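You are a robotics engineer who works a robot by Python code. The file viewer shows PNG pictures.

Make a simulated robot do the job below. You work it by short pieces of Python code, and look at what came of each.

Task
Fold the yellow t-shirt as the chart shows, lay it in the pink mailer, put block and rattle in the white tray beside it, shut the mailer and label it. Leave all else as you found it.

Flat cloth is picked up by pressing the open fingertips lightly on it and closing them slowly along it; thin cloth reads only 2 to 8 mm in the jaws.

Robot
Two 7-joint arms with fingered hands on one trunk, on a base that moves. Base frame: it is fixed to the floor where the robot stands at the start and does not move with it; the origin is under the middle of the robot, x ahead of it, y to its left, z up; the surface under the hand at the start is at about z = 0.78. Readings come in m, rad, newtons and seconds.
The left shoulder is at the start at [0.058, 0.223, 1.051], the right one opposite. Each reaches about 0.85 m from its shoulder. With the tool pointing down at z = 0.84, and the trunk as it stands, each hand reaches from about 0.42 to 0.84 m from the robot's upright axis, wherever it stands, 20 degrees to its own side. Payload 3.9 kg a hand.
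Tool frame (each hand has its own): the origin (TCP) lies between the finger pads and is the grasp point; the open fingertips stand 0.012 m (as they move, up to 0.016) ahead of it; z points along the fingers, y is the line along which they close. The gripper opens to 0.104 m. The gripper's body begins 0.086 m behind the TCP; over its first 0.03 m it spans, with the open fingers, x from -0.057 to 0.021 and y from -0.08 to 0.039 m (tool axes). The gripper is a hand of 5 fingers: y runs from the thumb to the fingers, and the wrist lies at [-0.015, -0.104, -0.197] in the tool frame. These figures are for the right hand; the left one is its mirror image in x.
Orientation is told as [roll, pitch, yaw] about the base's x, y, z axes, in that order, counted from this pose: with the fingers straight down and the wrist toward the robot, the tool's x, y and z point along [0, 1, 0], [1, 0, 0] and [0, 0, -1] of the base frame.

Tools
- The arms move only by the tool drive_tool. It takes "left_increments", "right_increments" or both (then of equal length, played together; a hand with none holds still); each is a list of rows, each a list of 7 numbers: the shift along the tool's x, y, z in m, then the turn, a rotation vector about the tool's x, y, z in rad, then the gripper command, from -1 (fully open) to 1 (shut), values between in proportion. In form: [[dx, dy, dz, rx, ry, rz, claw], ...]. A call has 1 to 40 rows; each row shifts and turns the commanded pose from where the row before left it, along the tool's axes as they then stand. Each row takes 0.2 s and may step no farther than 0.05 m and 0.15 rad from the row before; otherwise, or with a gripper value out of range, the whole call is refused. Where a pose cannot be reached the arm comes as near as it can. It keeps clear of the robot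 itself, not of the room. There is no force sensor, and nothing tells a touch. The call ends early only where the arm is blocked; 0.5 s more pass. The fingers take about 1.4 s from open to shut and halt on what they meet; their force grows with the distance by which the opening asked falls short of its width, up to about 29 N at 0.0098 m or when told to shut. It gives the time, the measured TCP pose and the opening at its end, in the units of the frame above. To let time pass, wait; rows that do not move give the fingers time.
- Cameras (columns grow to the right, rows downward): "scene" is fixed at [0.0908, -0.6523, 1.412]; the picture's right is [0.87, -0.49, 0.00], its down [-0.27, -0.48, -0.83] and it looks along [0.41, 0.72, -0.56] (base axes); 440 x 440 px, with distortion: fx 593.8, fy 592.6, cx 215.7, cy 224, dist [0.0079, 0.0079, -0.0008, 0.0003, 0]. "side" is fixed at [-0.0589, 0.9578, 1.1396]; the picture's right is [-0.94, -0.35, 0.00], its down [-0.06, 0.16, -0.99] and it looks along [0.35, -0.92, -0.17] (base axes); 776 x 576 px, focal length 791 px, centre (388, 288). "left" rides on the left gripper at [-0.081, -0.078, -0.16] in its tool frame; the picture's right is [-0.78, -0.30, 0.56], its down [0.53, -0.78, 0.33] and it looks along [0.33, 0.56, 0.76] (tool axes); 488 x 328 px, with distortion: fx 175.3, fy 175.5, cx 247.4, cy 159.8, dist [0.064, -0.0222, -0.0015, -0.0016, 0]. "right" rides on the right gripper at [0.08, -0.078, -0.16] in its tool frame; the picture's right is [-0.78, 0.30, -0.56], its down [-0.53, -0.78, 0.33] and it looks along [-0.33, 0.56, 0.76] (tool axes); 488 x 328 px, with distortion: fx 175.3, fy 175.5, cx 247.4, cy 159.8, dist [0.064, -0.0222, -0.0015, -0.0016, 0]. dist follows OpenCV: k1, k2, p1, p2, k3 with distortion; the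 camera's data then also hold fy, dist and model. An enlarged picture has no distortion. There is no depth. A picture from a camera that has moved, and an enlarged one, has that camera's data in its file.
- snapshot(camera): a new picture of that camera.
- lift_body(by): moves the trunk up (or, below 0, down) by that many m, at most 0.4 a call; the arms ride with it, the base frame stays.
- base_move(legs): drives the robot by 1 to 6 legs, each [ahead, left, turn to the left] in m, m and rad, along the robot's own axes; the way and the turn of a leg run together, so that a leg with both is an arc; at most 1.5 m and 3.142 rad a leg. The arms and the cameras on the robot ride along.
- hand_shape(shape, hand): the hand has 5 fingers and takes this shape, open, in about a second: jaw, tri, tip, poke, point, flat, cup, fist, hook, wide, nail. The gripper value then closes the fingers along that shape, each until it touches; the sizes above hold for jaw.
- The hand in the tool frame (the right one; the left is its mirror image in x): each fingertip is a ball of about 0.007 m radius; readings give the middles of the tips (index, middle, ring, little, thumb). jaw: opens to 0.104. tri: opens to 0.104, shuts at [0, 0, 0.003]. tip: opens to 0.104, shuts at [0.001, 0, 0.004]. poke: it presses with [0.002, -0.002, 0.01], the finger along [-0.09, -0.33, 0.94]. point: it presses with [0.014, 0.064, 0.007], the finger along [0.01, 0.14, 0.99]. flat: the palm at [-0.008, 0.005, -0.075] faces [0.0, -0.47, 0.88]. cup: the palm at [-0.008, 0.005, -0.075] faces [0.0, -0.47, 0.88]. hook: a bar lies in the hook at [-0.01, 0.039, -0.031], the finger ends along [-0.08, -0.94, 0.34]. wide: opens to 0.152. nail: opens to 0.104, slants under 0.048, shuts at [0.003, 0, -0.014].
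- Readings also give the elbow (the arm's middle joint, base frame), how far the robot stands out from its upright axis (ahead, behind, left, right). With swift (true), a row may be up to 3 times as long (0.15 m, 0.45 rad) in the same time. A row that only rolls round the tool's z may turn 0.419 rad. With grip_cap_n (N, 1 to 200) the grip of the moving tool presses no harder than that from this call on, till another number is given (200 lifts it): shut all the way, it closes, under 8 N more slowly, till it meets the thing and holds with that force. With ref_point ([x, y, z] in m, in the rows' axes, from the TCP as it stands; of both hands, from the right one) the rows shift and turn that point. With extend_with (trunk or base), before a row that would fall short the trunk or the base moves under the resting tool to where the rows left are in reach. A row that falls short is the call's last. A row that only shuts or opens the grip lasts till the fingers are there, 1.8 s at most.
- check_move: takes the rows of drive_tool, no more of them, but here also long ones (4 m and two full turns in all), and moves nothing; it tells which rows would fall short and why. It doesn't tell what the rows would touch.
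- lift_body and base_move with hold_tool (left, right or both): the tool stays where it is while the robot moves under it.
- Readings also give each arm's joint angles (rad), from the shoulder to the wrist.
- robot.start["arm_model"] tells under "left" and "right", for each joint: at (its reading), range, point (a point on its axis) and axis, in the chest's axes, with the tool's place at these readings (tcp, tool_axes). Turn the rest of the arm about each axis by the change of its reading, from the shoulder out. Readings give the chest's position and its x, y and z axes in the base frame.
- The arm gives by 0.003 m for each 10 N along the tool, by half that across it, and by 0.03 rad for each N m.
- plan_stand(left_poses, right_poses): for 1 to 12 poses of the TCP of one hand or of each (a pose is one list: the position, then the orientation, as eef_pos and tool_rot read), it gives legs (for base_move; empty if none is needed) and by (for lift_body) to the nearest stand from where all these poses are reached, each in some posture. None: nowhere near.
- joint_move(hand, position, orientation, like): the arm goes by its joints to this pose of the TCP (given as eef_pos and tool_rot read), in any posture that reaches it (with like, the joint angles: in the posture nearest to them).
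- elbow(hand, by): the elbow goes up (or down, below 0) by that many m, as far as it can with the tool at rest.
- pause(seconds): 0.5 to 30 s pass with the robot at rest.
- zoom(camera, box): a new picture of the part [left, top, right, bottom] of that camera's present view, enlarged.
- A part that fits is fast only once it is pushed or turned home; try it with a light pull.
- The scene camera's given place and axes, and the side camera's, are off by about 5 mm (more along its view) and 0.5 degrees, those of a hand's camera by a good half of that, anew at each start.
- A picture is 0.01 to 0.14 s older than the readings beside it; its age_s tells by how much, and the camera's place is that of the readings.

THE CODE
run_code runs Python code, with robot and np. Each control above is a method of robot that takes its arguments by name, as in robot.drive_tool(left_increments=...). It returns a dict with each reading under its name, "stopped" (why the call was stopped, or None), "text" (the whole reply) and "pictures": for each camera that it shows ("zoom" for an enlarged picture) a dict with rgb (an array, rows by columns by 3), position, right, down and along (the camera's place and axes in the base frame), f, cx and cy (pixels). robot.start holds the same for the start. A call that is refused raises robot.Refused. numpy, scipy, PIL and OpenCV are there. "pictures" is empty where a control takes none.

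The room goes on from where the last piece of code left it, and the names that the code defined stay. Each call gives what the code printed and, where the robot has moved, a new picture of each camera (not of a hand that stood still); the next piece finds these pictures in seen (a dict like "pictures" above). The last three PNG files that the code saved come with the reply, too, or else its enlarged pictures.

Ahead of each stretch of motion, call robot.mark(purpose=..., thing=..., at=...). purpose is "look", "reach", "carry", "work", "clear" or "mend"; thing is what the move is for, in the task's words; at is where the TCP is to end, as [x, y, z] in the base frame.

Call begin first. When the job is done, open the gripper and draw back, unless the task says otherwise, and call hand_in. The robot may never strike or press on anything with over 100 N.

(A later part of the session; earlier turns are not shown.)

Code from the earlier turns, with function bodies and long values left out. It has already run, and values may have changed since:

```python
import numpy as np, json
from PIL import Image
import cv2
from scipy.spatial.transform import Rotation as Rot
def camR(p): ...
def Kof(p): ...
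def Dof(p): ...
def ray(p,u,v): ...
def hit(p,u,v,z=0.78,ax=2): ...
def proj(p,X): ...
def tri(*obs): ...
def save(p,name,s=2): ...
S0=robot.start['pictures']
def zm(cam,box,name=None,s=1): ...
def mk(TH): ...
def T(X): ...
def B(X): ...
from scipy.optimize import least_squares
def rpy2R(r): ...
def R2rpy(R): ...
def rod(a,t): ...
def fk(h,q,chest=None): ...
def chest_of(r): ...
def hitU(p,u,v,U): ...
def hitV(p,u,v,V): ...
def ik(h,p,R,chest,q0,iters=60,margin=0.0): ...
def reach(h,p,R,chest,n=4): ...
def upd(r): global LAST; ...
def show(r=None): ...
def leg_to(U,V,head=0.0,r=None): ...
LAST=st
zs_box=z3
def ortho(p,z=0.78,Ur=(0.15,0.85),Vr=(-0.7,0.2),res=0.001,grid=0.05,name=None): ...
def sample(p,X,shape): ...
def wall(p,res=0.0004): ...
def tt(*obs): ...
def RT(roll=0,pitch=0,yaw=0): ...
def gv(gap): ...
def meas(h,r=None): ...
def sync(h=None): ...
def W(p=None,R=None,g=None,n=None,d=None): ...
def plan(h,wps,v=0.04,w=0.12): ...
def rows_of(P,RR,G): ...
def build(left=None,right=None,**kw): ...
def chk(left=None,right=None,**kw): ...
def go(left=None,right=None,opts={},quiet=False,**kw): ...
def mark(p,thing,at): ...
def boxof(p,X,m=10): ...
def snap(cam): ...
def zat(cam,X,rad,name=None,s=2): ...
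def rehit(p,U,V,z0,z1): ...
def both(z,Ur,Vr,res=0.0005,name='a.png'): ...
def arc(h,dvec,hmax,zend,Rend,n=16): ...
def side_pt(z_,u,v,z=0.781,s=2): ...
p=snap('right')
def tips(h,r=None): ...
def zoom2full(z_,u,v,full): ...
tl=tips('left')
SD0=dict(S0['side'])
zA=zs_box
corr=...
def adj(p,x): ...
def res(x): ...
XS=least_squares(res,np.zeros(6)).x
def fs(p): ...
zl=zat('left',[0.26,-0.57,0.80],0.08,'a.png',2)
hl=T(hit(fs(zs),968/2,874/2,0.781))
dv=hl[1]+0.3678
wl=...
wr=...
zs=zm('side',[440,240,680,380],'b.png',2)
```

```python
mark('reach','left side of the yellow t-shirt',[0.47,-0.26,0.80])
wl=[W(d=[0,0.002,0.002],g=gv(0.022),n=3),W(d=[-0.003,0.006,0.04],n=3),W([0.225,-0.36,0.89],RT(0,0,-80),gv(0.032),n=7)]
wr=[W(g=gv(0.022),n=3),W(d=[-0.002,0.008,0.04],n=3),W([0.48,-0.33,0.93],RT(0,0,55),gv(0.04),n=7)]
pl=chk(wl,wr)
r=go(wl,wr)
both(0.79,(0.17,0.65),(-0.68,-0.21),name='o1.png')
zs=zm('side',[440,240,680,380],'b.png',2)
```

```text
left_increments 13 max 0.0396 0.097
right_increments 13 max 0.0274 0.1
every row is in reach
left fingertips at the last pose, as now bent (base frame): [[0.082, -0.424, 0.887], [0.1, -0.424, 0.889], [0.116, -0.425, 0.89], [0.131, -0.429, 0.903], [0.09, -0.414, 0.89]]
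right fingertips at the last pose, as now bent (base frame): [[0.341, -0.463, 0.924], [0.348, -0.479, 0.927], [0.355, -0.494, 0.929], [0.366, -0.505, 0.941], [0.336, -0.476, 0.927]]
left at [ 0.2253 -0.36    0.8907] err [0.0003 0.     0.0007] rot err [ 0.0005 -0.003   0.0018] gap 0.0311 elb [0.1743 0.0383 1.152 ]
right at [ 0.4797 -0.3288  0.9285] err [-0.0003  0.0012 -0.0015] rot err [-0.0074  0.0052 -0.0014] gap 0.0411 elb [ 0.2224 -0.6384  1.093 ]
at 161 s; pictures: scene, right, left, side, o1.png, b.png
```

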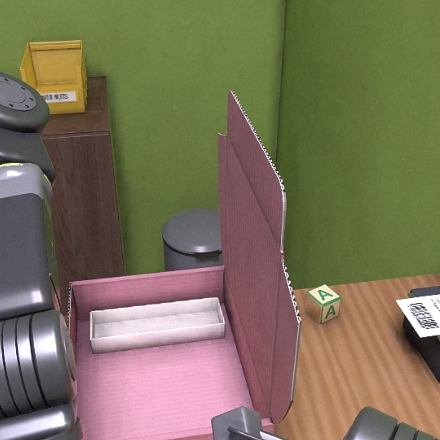

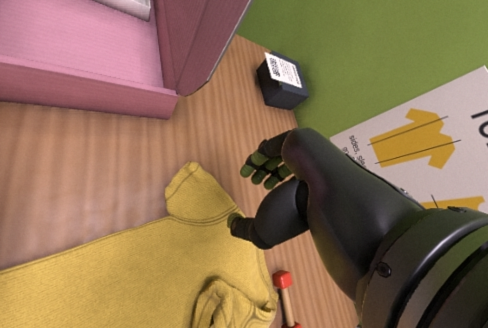

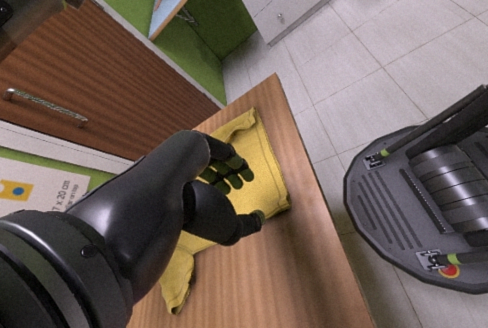

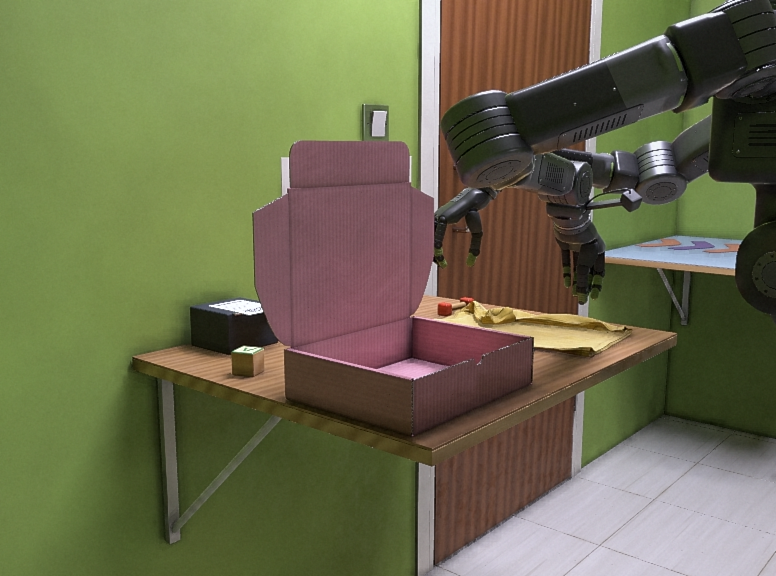

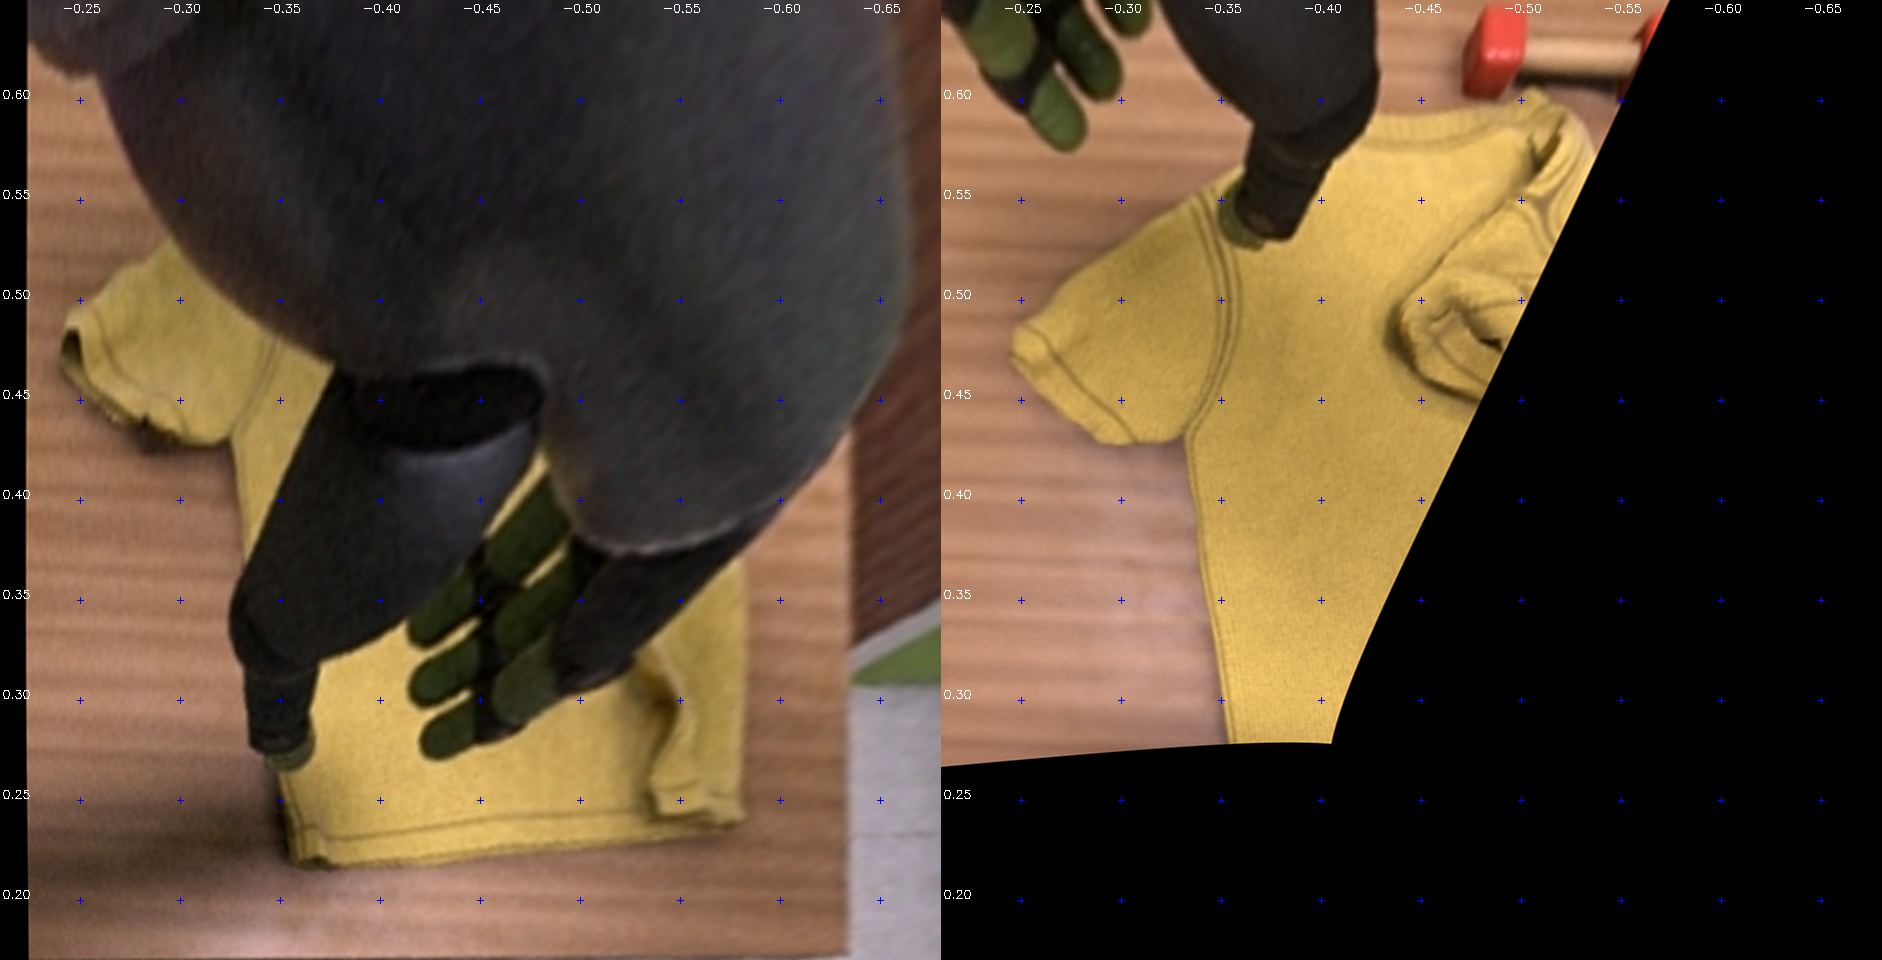

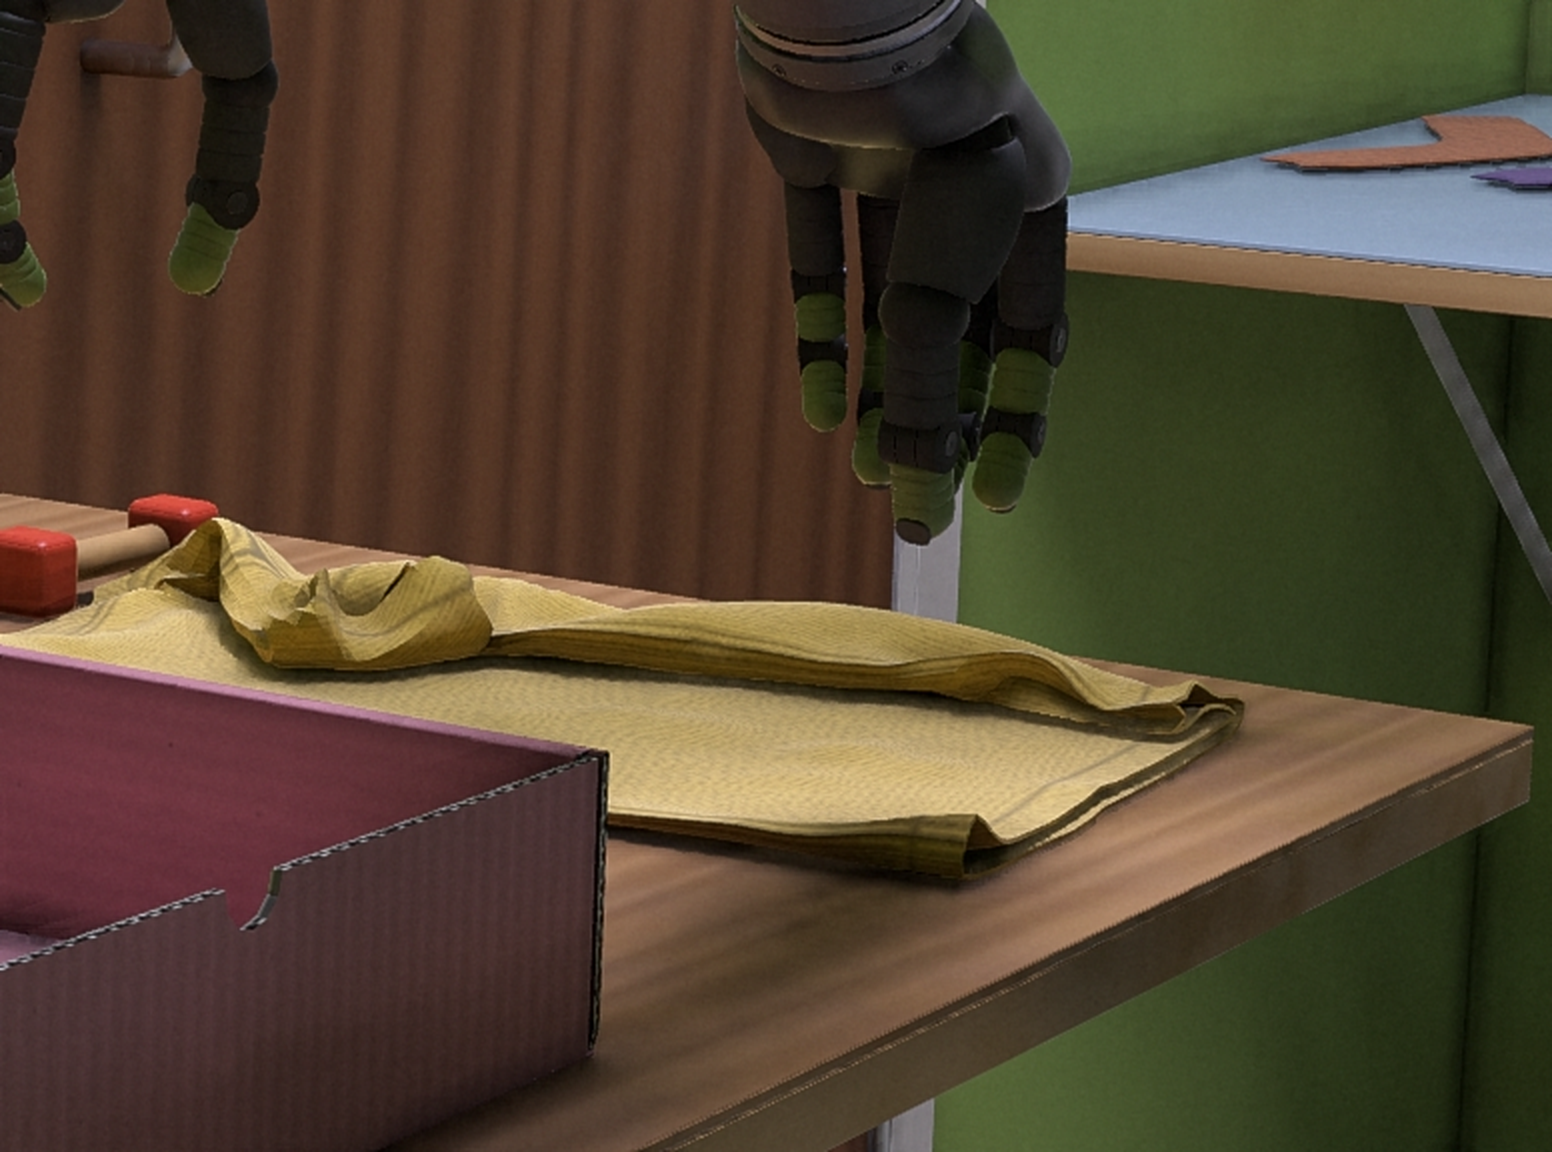

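```python
import inspect
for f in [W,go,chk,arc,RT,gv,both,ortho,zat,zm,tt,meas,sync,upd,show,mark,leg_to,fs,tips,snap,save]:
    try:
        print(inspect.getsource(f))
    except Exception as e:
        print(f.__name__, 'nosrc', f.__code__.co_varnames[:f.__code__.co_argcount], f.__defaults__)
show()
p=snap('scene'); save(p,'sc',2)
```

```text
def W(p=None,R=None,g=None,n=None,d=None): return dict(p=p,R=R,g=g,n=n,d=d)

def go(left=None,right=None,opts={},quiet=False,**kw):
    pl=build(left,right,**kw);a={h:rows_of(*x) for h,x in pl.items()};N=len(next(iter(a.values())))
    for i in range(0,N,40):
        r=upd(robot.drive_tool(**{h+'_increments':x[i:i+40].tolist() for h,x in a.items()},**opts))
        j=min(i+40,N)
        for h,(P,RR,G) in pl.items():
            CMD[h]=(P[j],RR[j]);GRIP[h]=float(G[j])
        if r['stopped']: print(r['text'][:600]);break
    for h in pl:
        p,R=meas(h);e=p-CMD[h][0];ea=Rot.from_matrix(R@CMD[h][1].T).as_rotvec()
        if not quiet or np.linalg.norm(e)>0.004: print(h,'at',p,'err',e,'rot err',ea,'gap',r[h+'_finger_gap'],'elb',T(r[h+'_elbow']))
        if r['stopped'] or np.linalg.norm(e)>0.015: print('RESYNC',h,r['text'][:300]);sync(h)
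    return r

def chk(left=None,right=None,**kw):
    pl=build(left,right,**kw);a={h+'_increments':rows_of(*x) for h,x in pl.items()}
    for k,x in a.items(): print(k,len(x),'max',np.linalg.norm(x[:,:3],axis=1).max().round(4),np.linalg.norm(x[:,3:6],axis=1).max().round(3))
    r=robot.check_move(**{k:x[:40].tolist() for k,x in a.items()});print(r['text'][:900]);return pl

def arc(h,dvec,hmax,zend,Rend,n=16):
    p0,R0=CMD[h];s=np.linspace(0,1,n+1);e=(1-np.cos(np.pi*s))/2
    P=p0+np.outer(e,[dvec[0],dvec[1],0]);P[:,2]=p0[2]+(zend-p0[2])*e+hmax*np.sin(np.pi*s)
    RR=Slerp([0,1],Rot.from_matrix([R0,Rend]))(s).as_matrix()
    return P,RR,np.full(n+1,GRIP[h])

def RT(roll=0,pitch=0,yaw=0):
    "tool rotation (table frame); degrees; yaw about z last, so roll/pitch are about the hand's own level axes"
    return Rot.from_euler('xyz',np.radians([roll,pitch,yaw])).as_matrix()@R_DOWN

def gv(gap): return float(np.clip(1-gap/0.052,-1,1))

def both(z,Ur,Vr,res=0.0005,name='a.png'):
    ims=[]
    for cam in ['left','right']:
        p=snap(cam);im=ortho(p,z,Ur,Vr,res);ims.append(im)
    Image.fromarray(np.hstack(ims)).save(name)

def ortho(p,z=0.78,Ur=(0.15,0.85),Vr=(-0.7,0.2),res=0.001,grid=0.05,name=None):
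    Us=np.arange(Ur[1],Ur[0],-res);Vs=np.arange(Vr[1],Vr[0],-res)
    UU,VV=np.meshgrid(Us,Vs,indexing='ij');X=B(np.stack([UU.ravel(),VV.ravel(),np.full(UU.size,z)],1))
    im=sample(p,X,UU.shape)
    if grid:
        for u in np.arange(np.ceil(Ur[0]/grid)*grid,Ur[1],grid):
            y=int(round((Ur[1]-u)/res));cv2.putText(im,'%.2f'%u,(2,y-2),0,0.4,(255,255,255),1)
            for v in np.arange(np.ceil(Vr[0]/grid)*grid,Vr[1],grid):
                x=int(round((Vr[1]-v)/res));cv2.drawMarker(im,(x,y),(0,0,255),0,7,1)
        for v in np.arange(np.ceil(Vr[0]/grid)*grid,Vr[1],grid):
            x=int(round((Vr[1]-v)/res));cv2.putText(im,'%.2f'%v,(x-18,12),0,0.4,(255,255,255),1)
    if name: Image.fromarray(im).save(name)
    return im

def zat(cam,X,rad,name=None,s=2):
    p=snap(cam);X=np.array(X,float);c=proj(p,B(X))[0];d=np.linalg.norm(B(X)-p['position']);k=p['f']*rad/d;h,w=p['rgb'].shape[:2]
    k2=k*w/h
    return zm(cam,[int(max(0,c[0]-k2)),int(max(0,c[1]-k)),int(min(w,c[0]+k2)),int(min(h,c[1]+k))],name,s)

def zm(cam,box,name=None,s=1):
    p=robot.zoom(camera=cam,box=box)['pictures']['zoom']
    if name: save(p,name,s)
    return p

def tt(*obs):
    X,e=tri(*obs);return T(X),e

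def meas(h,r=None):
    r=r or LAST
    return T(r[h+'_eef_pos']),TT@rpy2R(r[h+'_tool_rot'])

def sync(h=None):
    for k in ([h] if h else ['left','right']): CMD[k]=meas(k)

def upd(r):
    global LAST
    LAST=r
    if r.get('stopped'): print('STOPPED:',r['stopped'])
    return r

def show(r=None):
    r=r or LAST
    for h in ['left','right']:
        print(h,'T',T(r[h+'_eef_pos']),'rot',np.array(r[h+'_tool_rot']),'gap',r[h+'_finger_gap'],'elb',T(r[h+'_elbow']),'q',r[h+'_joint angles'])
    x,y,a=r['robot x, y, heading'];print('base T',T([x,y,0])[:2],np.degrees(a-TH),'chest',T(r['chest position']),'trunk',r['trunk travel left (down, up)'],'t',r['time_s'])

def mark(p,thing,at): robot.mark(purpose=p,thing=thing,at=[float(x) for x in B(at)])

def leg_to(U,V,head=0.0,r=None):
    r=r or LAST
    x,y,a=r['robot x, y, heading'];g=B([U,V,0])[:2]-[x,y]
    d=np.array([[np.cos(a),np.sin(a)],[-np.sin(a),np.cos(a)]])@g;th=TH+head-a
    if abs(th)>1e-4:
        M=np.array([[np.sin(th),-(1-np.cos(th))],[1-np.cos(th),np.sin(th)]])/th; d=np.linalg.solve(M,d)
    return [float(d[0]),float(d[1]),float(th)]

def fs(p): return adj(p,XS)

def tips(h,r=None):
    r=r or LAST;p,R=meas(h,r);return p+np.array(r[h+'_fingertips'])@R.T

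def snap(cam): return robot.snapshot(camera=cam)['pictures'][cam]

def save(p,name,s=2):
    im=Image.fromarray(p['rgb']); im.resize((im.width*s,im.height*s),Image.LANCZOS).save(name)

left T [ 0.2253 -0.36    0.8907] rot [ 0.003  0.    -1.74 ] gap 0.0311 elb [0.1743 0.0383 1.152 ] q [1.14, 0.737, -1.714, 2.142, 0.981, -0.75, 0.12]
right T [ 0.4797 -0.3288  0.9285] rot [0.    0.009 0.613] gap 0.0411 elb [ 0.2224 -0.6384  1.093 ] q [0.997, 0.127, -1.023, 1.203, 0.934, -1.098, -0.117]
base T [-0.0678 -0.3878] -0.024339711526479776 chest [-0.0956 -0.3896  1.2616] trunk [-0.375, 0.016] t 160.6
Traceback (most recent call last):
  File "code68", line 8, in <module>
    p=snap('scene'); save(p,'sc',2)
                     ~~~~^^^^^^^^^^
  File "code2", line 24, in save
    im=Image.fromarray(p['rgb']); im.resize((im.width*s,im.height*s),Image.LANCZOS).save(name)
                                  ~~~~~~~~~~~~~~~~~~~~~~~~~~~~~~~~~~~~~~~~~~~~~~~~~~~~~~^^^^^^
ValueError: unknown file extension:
at 161 s; pictures: none, as the robot has not moved
```

```python
p=snap('scene'); save(p,'sc.png',2)
both(0.783,(0.15,0.70),(-0.65,-0.18),0.0006,'a.png')
ortho(snap('scene'),0.783,(0.15,0.70),(-0.65,-0.18),0.0006,name='b.png')
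```

```text
at 161 s; pictures: sc.png, a.png, b.png
```

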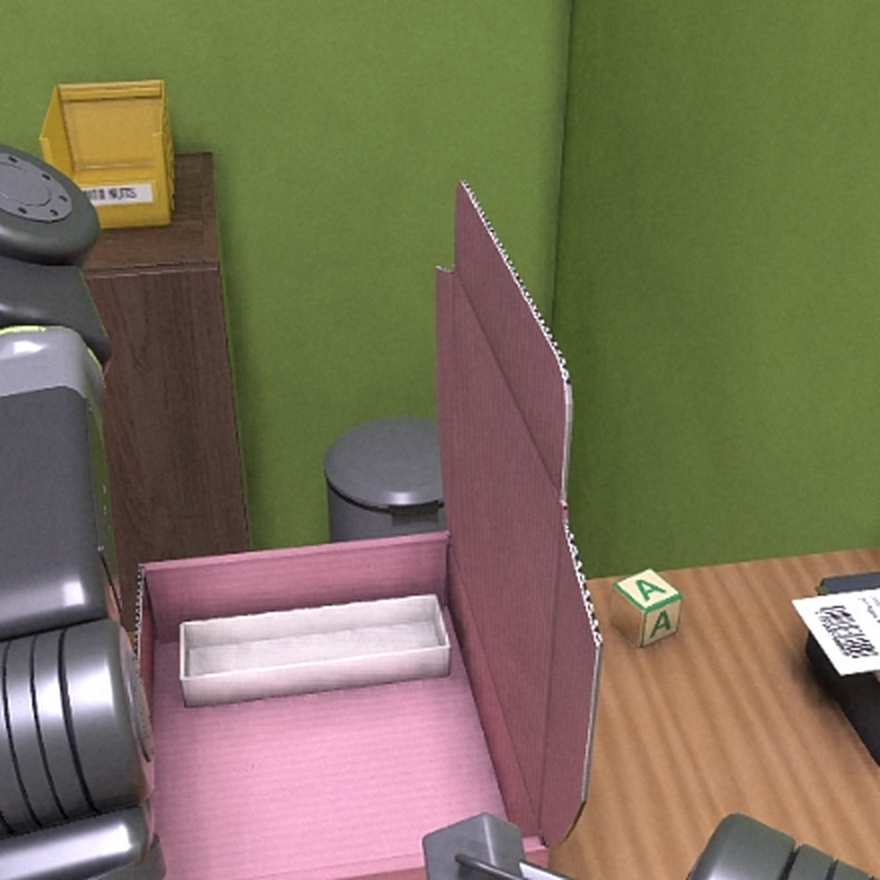

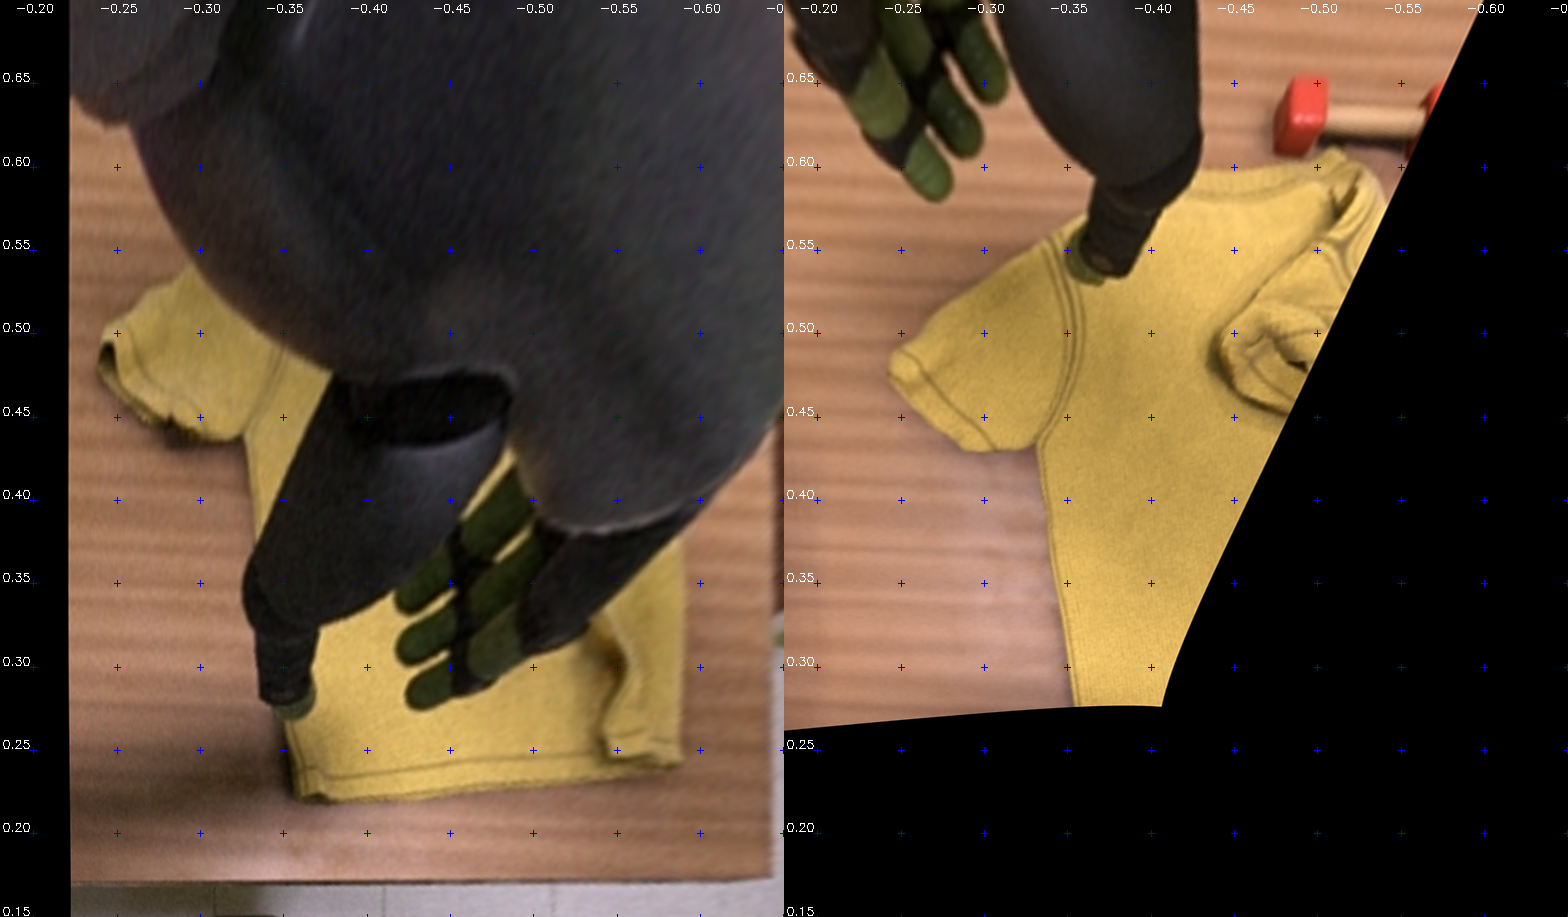

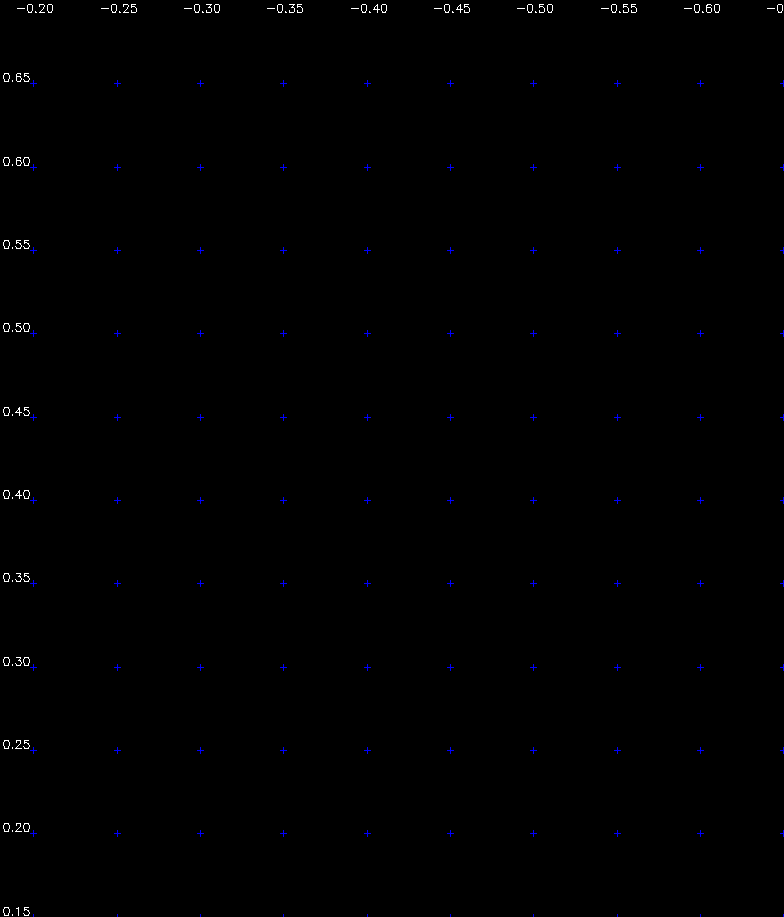

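```python
p=snap('side'); save(p,'sd.png',2)
pl_=snap('left');pr_=snap('right')
Image.fromarray(np.vstack([cv2.resize(pl_['rgb'],None,fx=2.5,fy=2.5,interpolation=cv2.INTER_CUBIC),cv2.resize(pr_['rgb'],None,fx=2.5,fy=2.5,interpolation=cv2.INTER_CUBIC)])).save('h.png')
print(tips('left'),tips('right'))
```

```text
[[ 0.2228 -0.3835  0.8868]
 [ 0.24   -0.3803  0.8869]
 [ 0.2565 -0.3794  0.8904]
 [ 0.272  -0.3766  0.9022]
 [ 0.2209 -0.3362  0.8881]] [[ 0.4898 -0.3034  0.9237]
 [ 0.5038 -0.3132  0.9243]
 [ 0.5186 -0.3215  0.9279]
 [ 0.5323 -0.3297  0.9396]
 [ 0.4642 -0.3527  0.9263]]
at 161 s; pictures: sd.png, h.png
```

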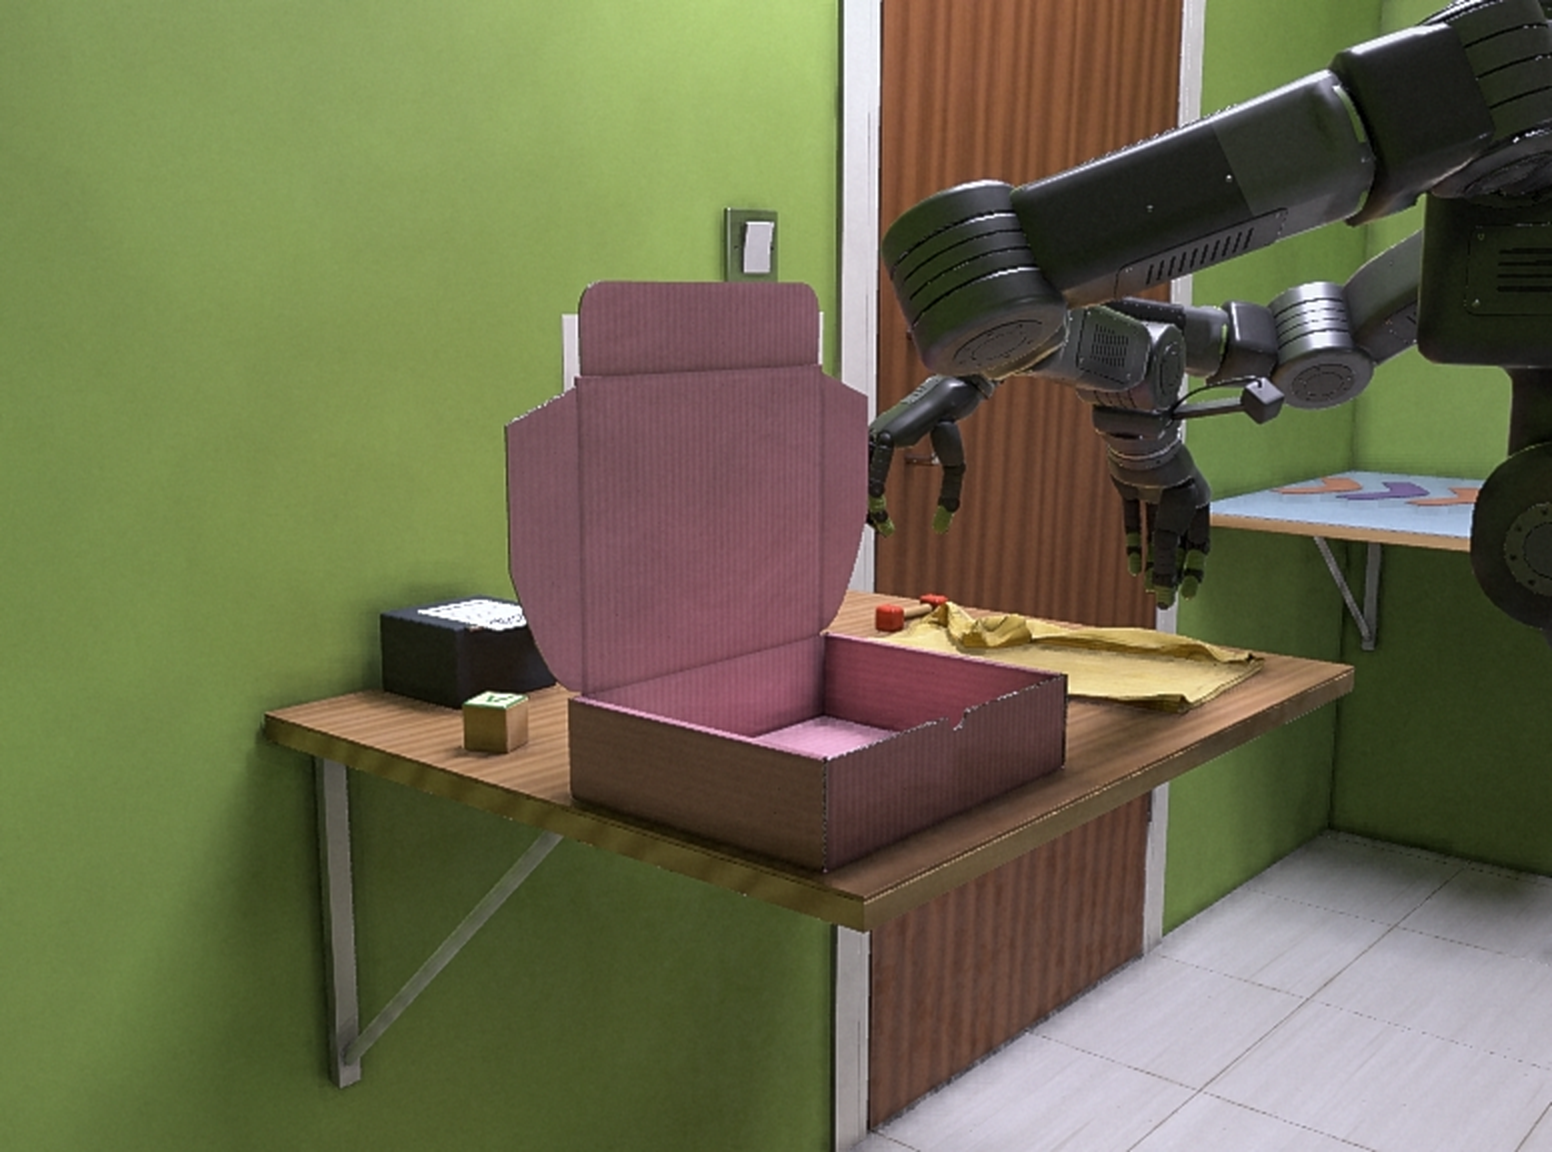

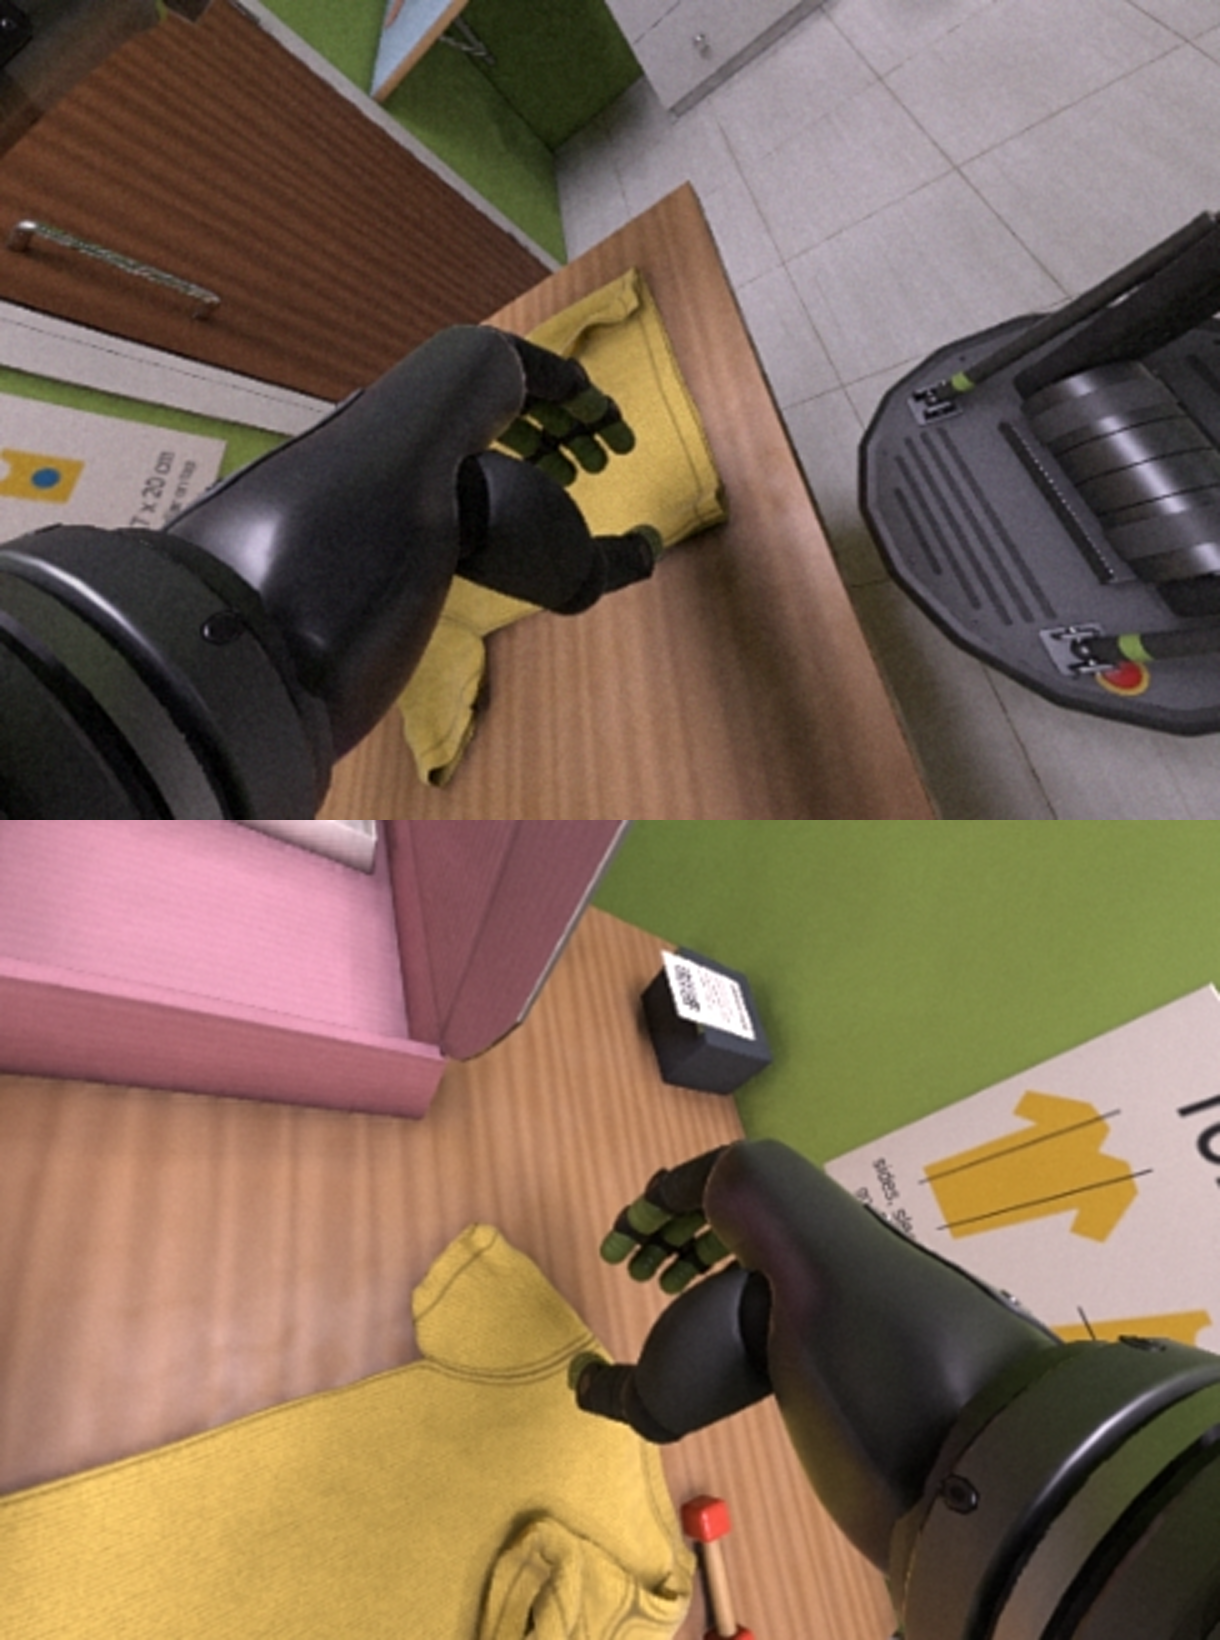

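```python
z1=zat('side',(0.46,-0.49,0.80),0.13,'z1.png',2)
z2=zat('right',(0.50,-0.47,0.79),0.10,'z2.png',3)
z3=zat('right',(0.47,-0.27,0.79),0.07,'z3.png',3)
```

```text
at 161 s; pictures: z1.png, z2.png, z3.png
```

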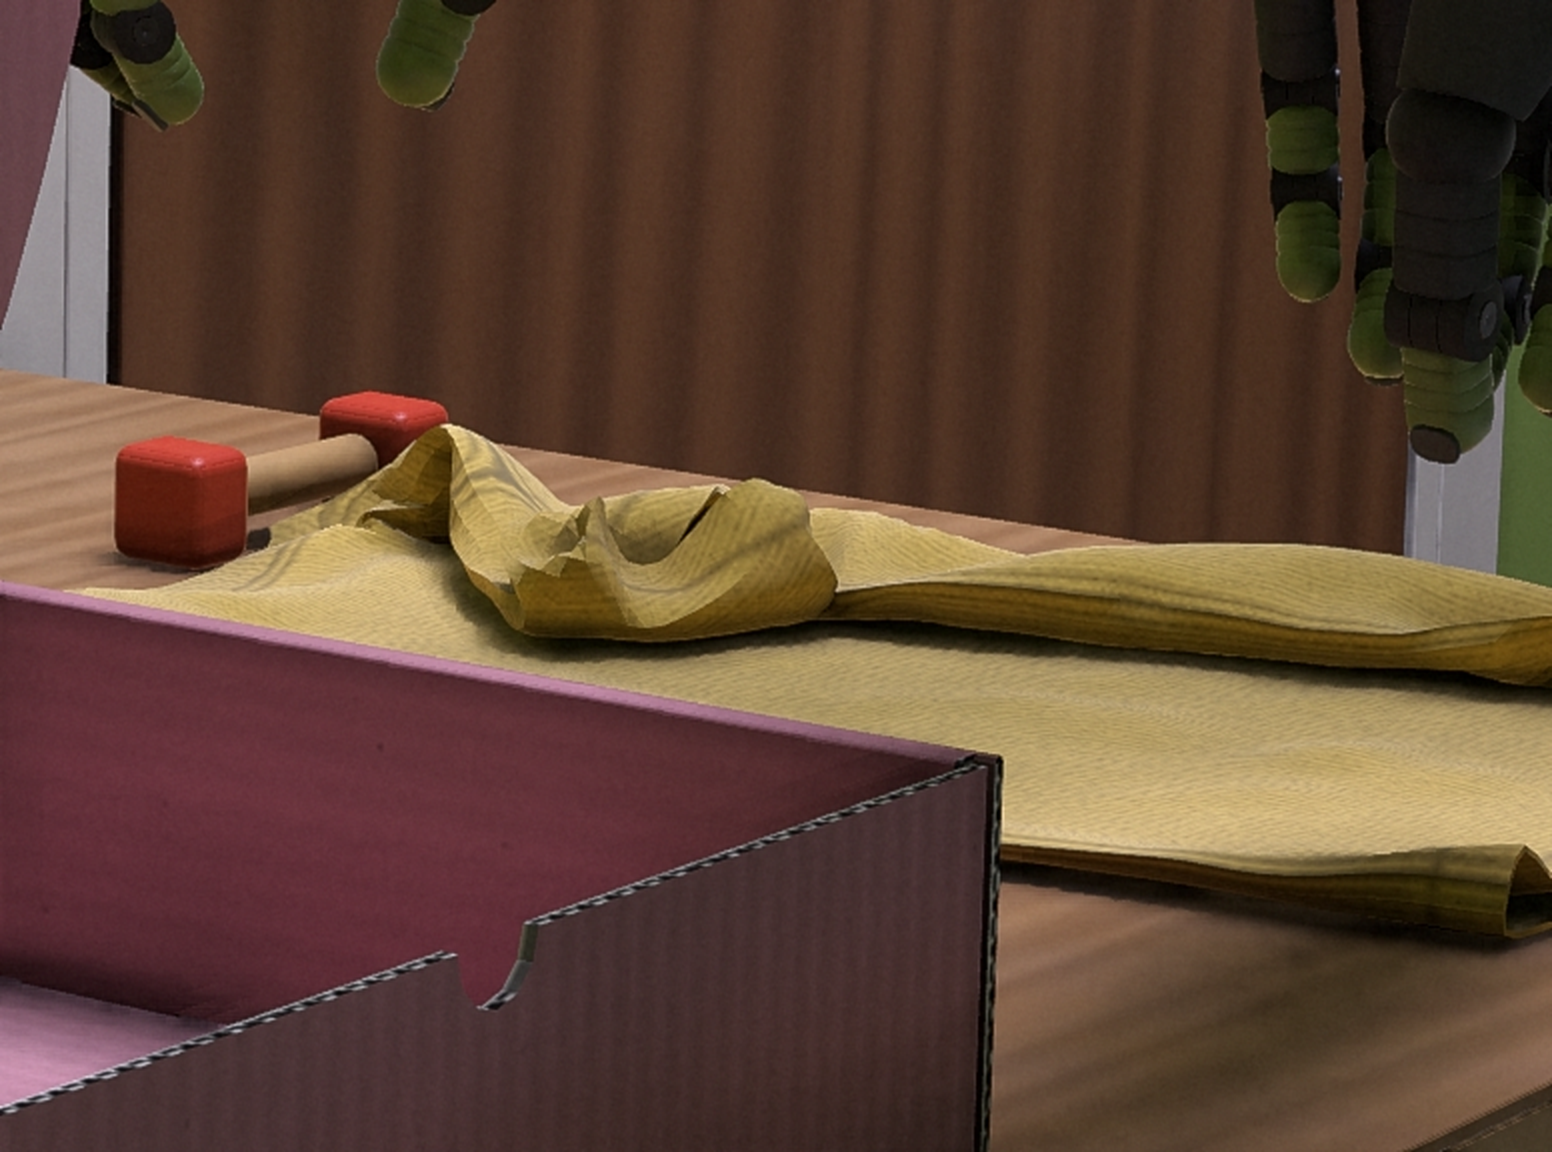

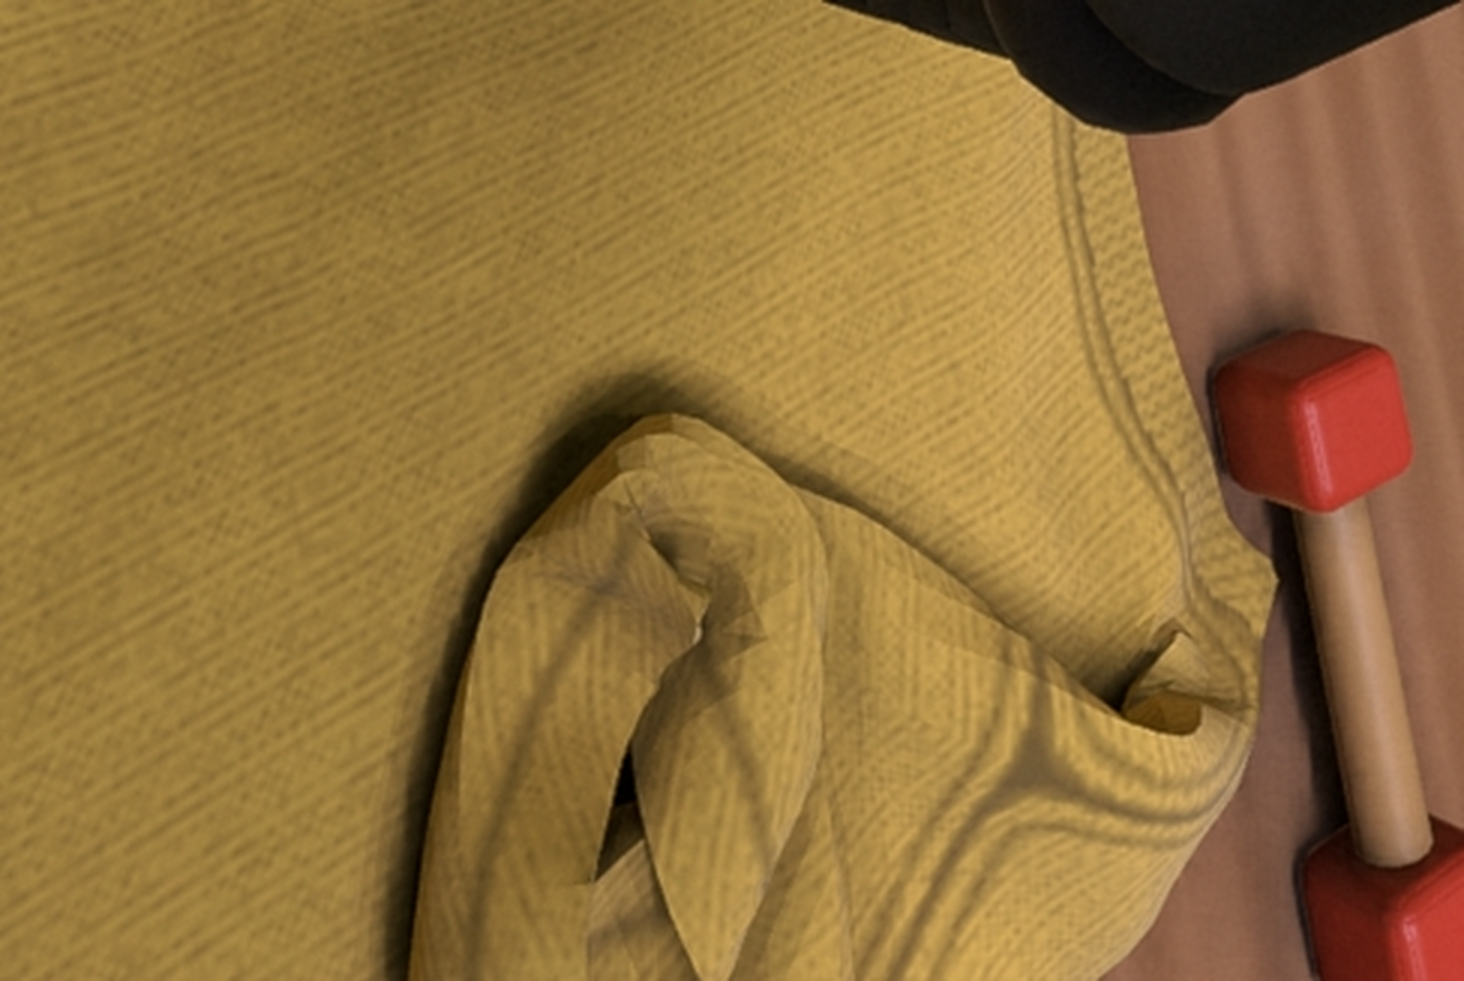

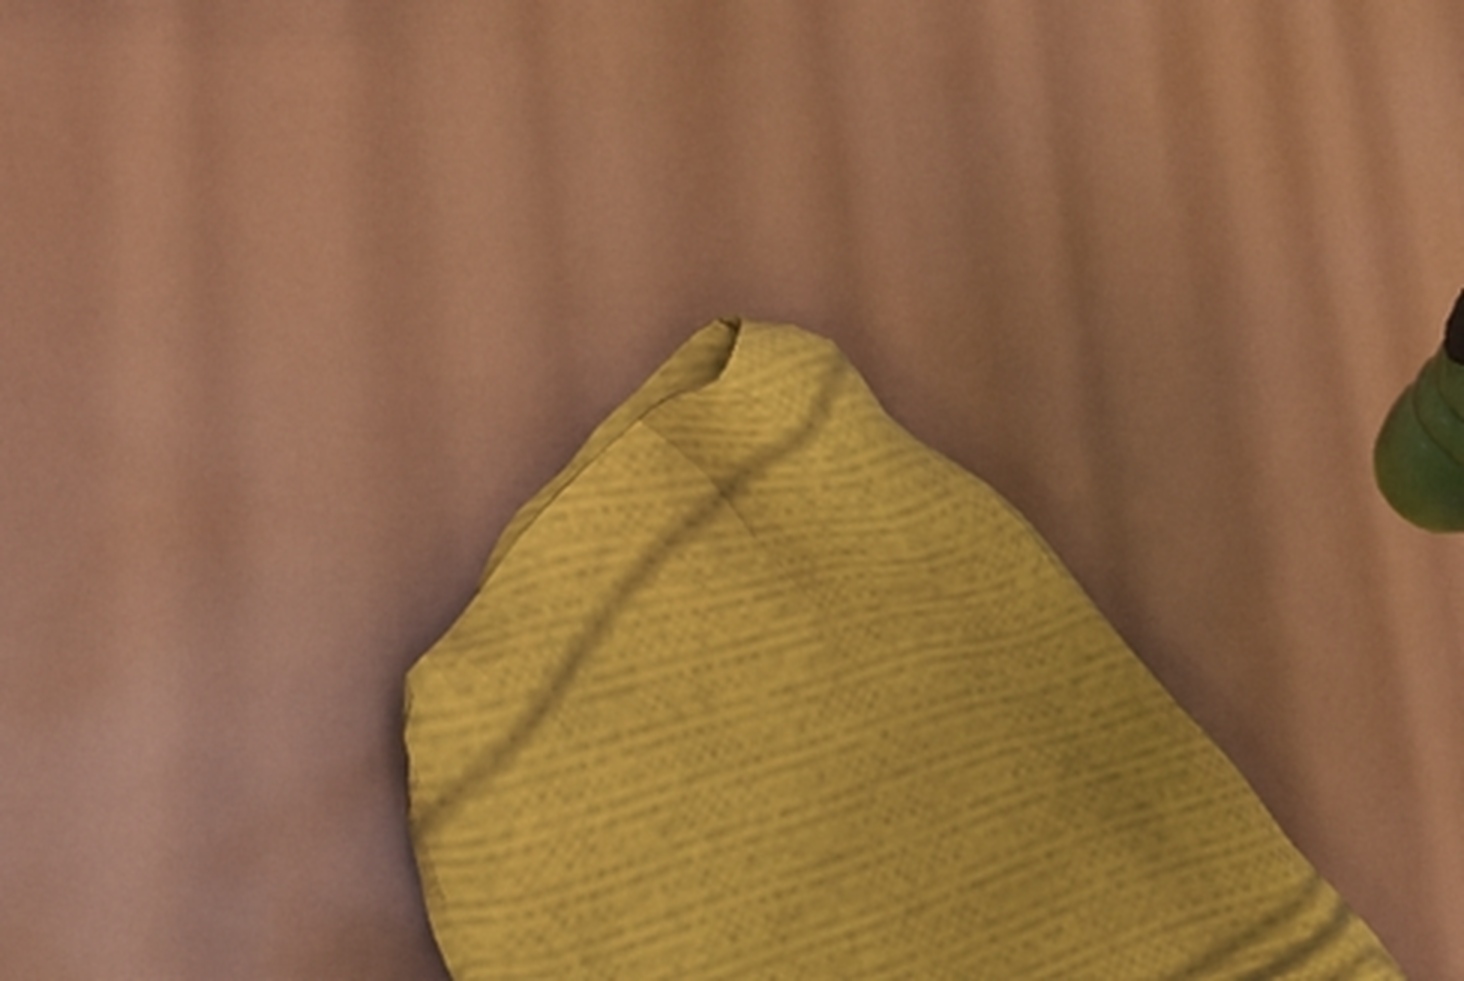

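```python
z1f=fs(z1)
for nm,a,b in [('apex',(670,420),(520,575)),('apex2',(640,450),(560,530)),('lip',(715,975),(725,488)),('peak',(1200,715),(450,428)),('mid',(700,625),(597,498)),('cubeL',(1305,378),(185,440))]:
    print(nm,tt((z2,a[0]/3,a[1]/3),(z1f,b[0]/2,b[1]/2)))
for a in [(670,420),(500,570),(420,900),(715,975),(820,560),(1120,720),(1040,770),(850,950)]:
    print(a,[T(hit(z2,a[0]/3,a[1]/3,z)).round(3) for z in (0.79,0.81)])
for a in [(735,318),(830,340),(410,675),(1320,885),(1000,495)]:
    print('L',a,T(hit(z3,a[0]/3,a[1]/3,0.786)).round(3))
```

```text
apex (array([ 0.49  , -0.4361,  0.8025]), [0.0007, 0.0007])
apex2 (array([ 0.4794, -0.4346,  0.8144]), [0.0001, 0.0001])
lip (array([ 0.4788, -0.4985,  0.8141]), [0.0013, 0.0013])
peak (array([ 0.5602, -0.5042,  0.818 ]), [0.0037, 0.0037])
mid (array([ 0.484 , -0.4572,  0.8174]), [0.0006, 0.0006])
cubeL (array([ 0.6061, -0.4695,  0.8129]), [0.0009, 0.0009])
(670, 420) [array([ 0.495, -0.44 ,  0.79 ]), array([ 0.486, -0.434,  0.81 ])]
(500, 570) [array([ 0.465, -0.45 ,  0.79 ]), array([ 0.459, -0.443,  0.81 ])]
(420, 900) [array([ 0.449, -0.483,  0.79 ]), array([ 0.444, -0.474,  0.81 ])]
(715, 975) [array([ 0.49 , -0.511,  0.79 ]), array([ 0.482, -0.5  ,  0.81 ])]
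(820, 560) [array([ 0.516, -0.468,  0.79 ]), array([ 0.507, -0.46 ,  0.81 ])]
(1120, 720) [array([ 0.567, -0.513,  0.79 ]), array([ 0.554, -0.502,  0.81 ])]
(1040, 770) [array([ 0.55 , -0.512,  0.79 ]), array([ 0.538, -0.501,  0.81 ])]
(850, 950) [array([ 0.511, -0.519,  0.79 ]), array([ 0.502, -0.507,  0.81 ])]
L (735, 318) [ 0.476 -0.244  0.786]
L (830, 340) [ 0.489 -0.247  0.786]
L (410, 675) [ 0.43  -0.289  0.786]
L (1320, 885) [ 0.553 -0.335  0.786]
L (1000, 495) [ 0.511 -0.272  0.786]
at 161 s; pictures: none, as the robot has not moved
```

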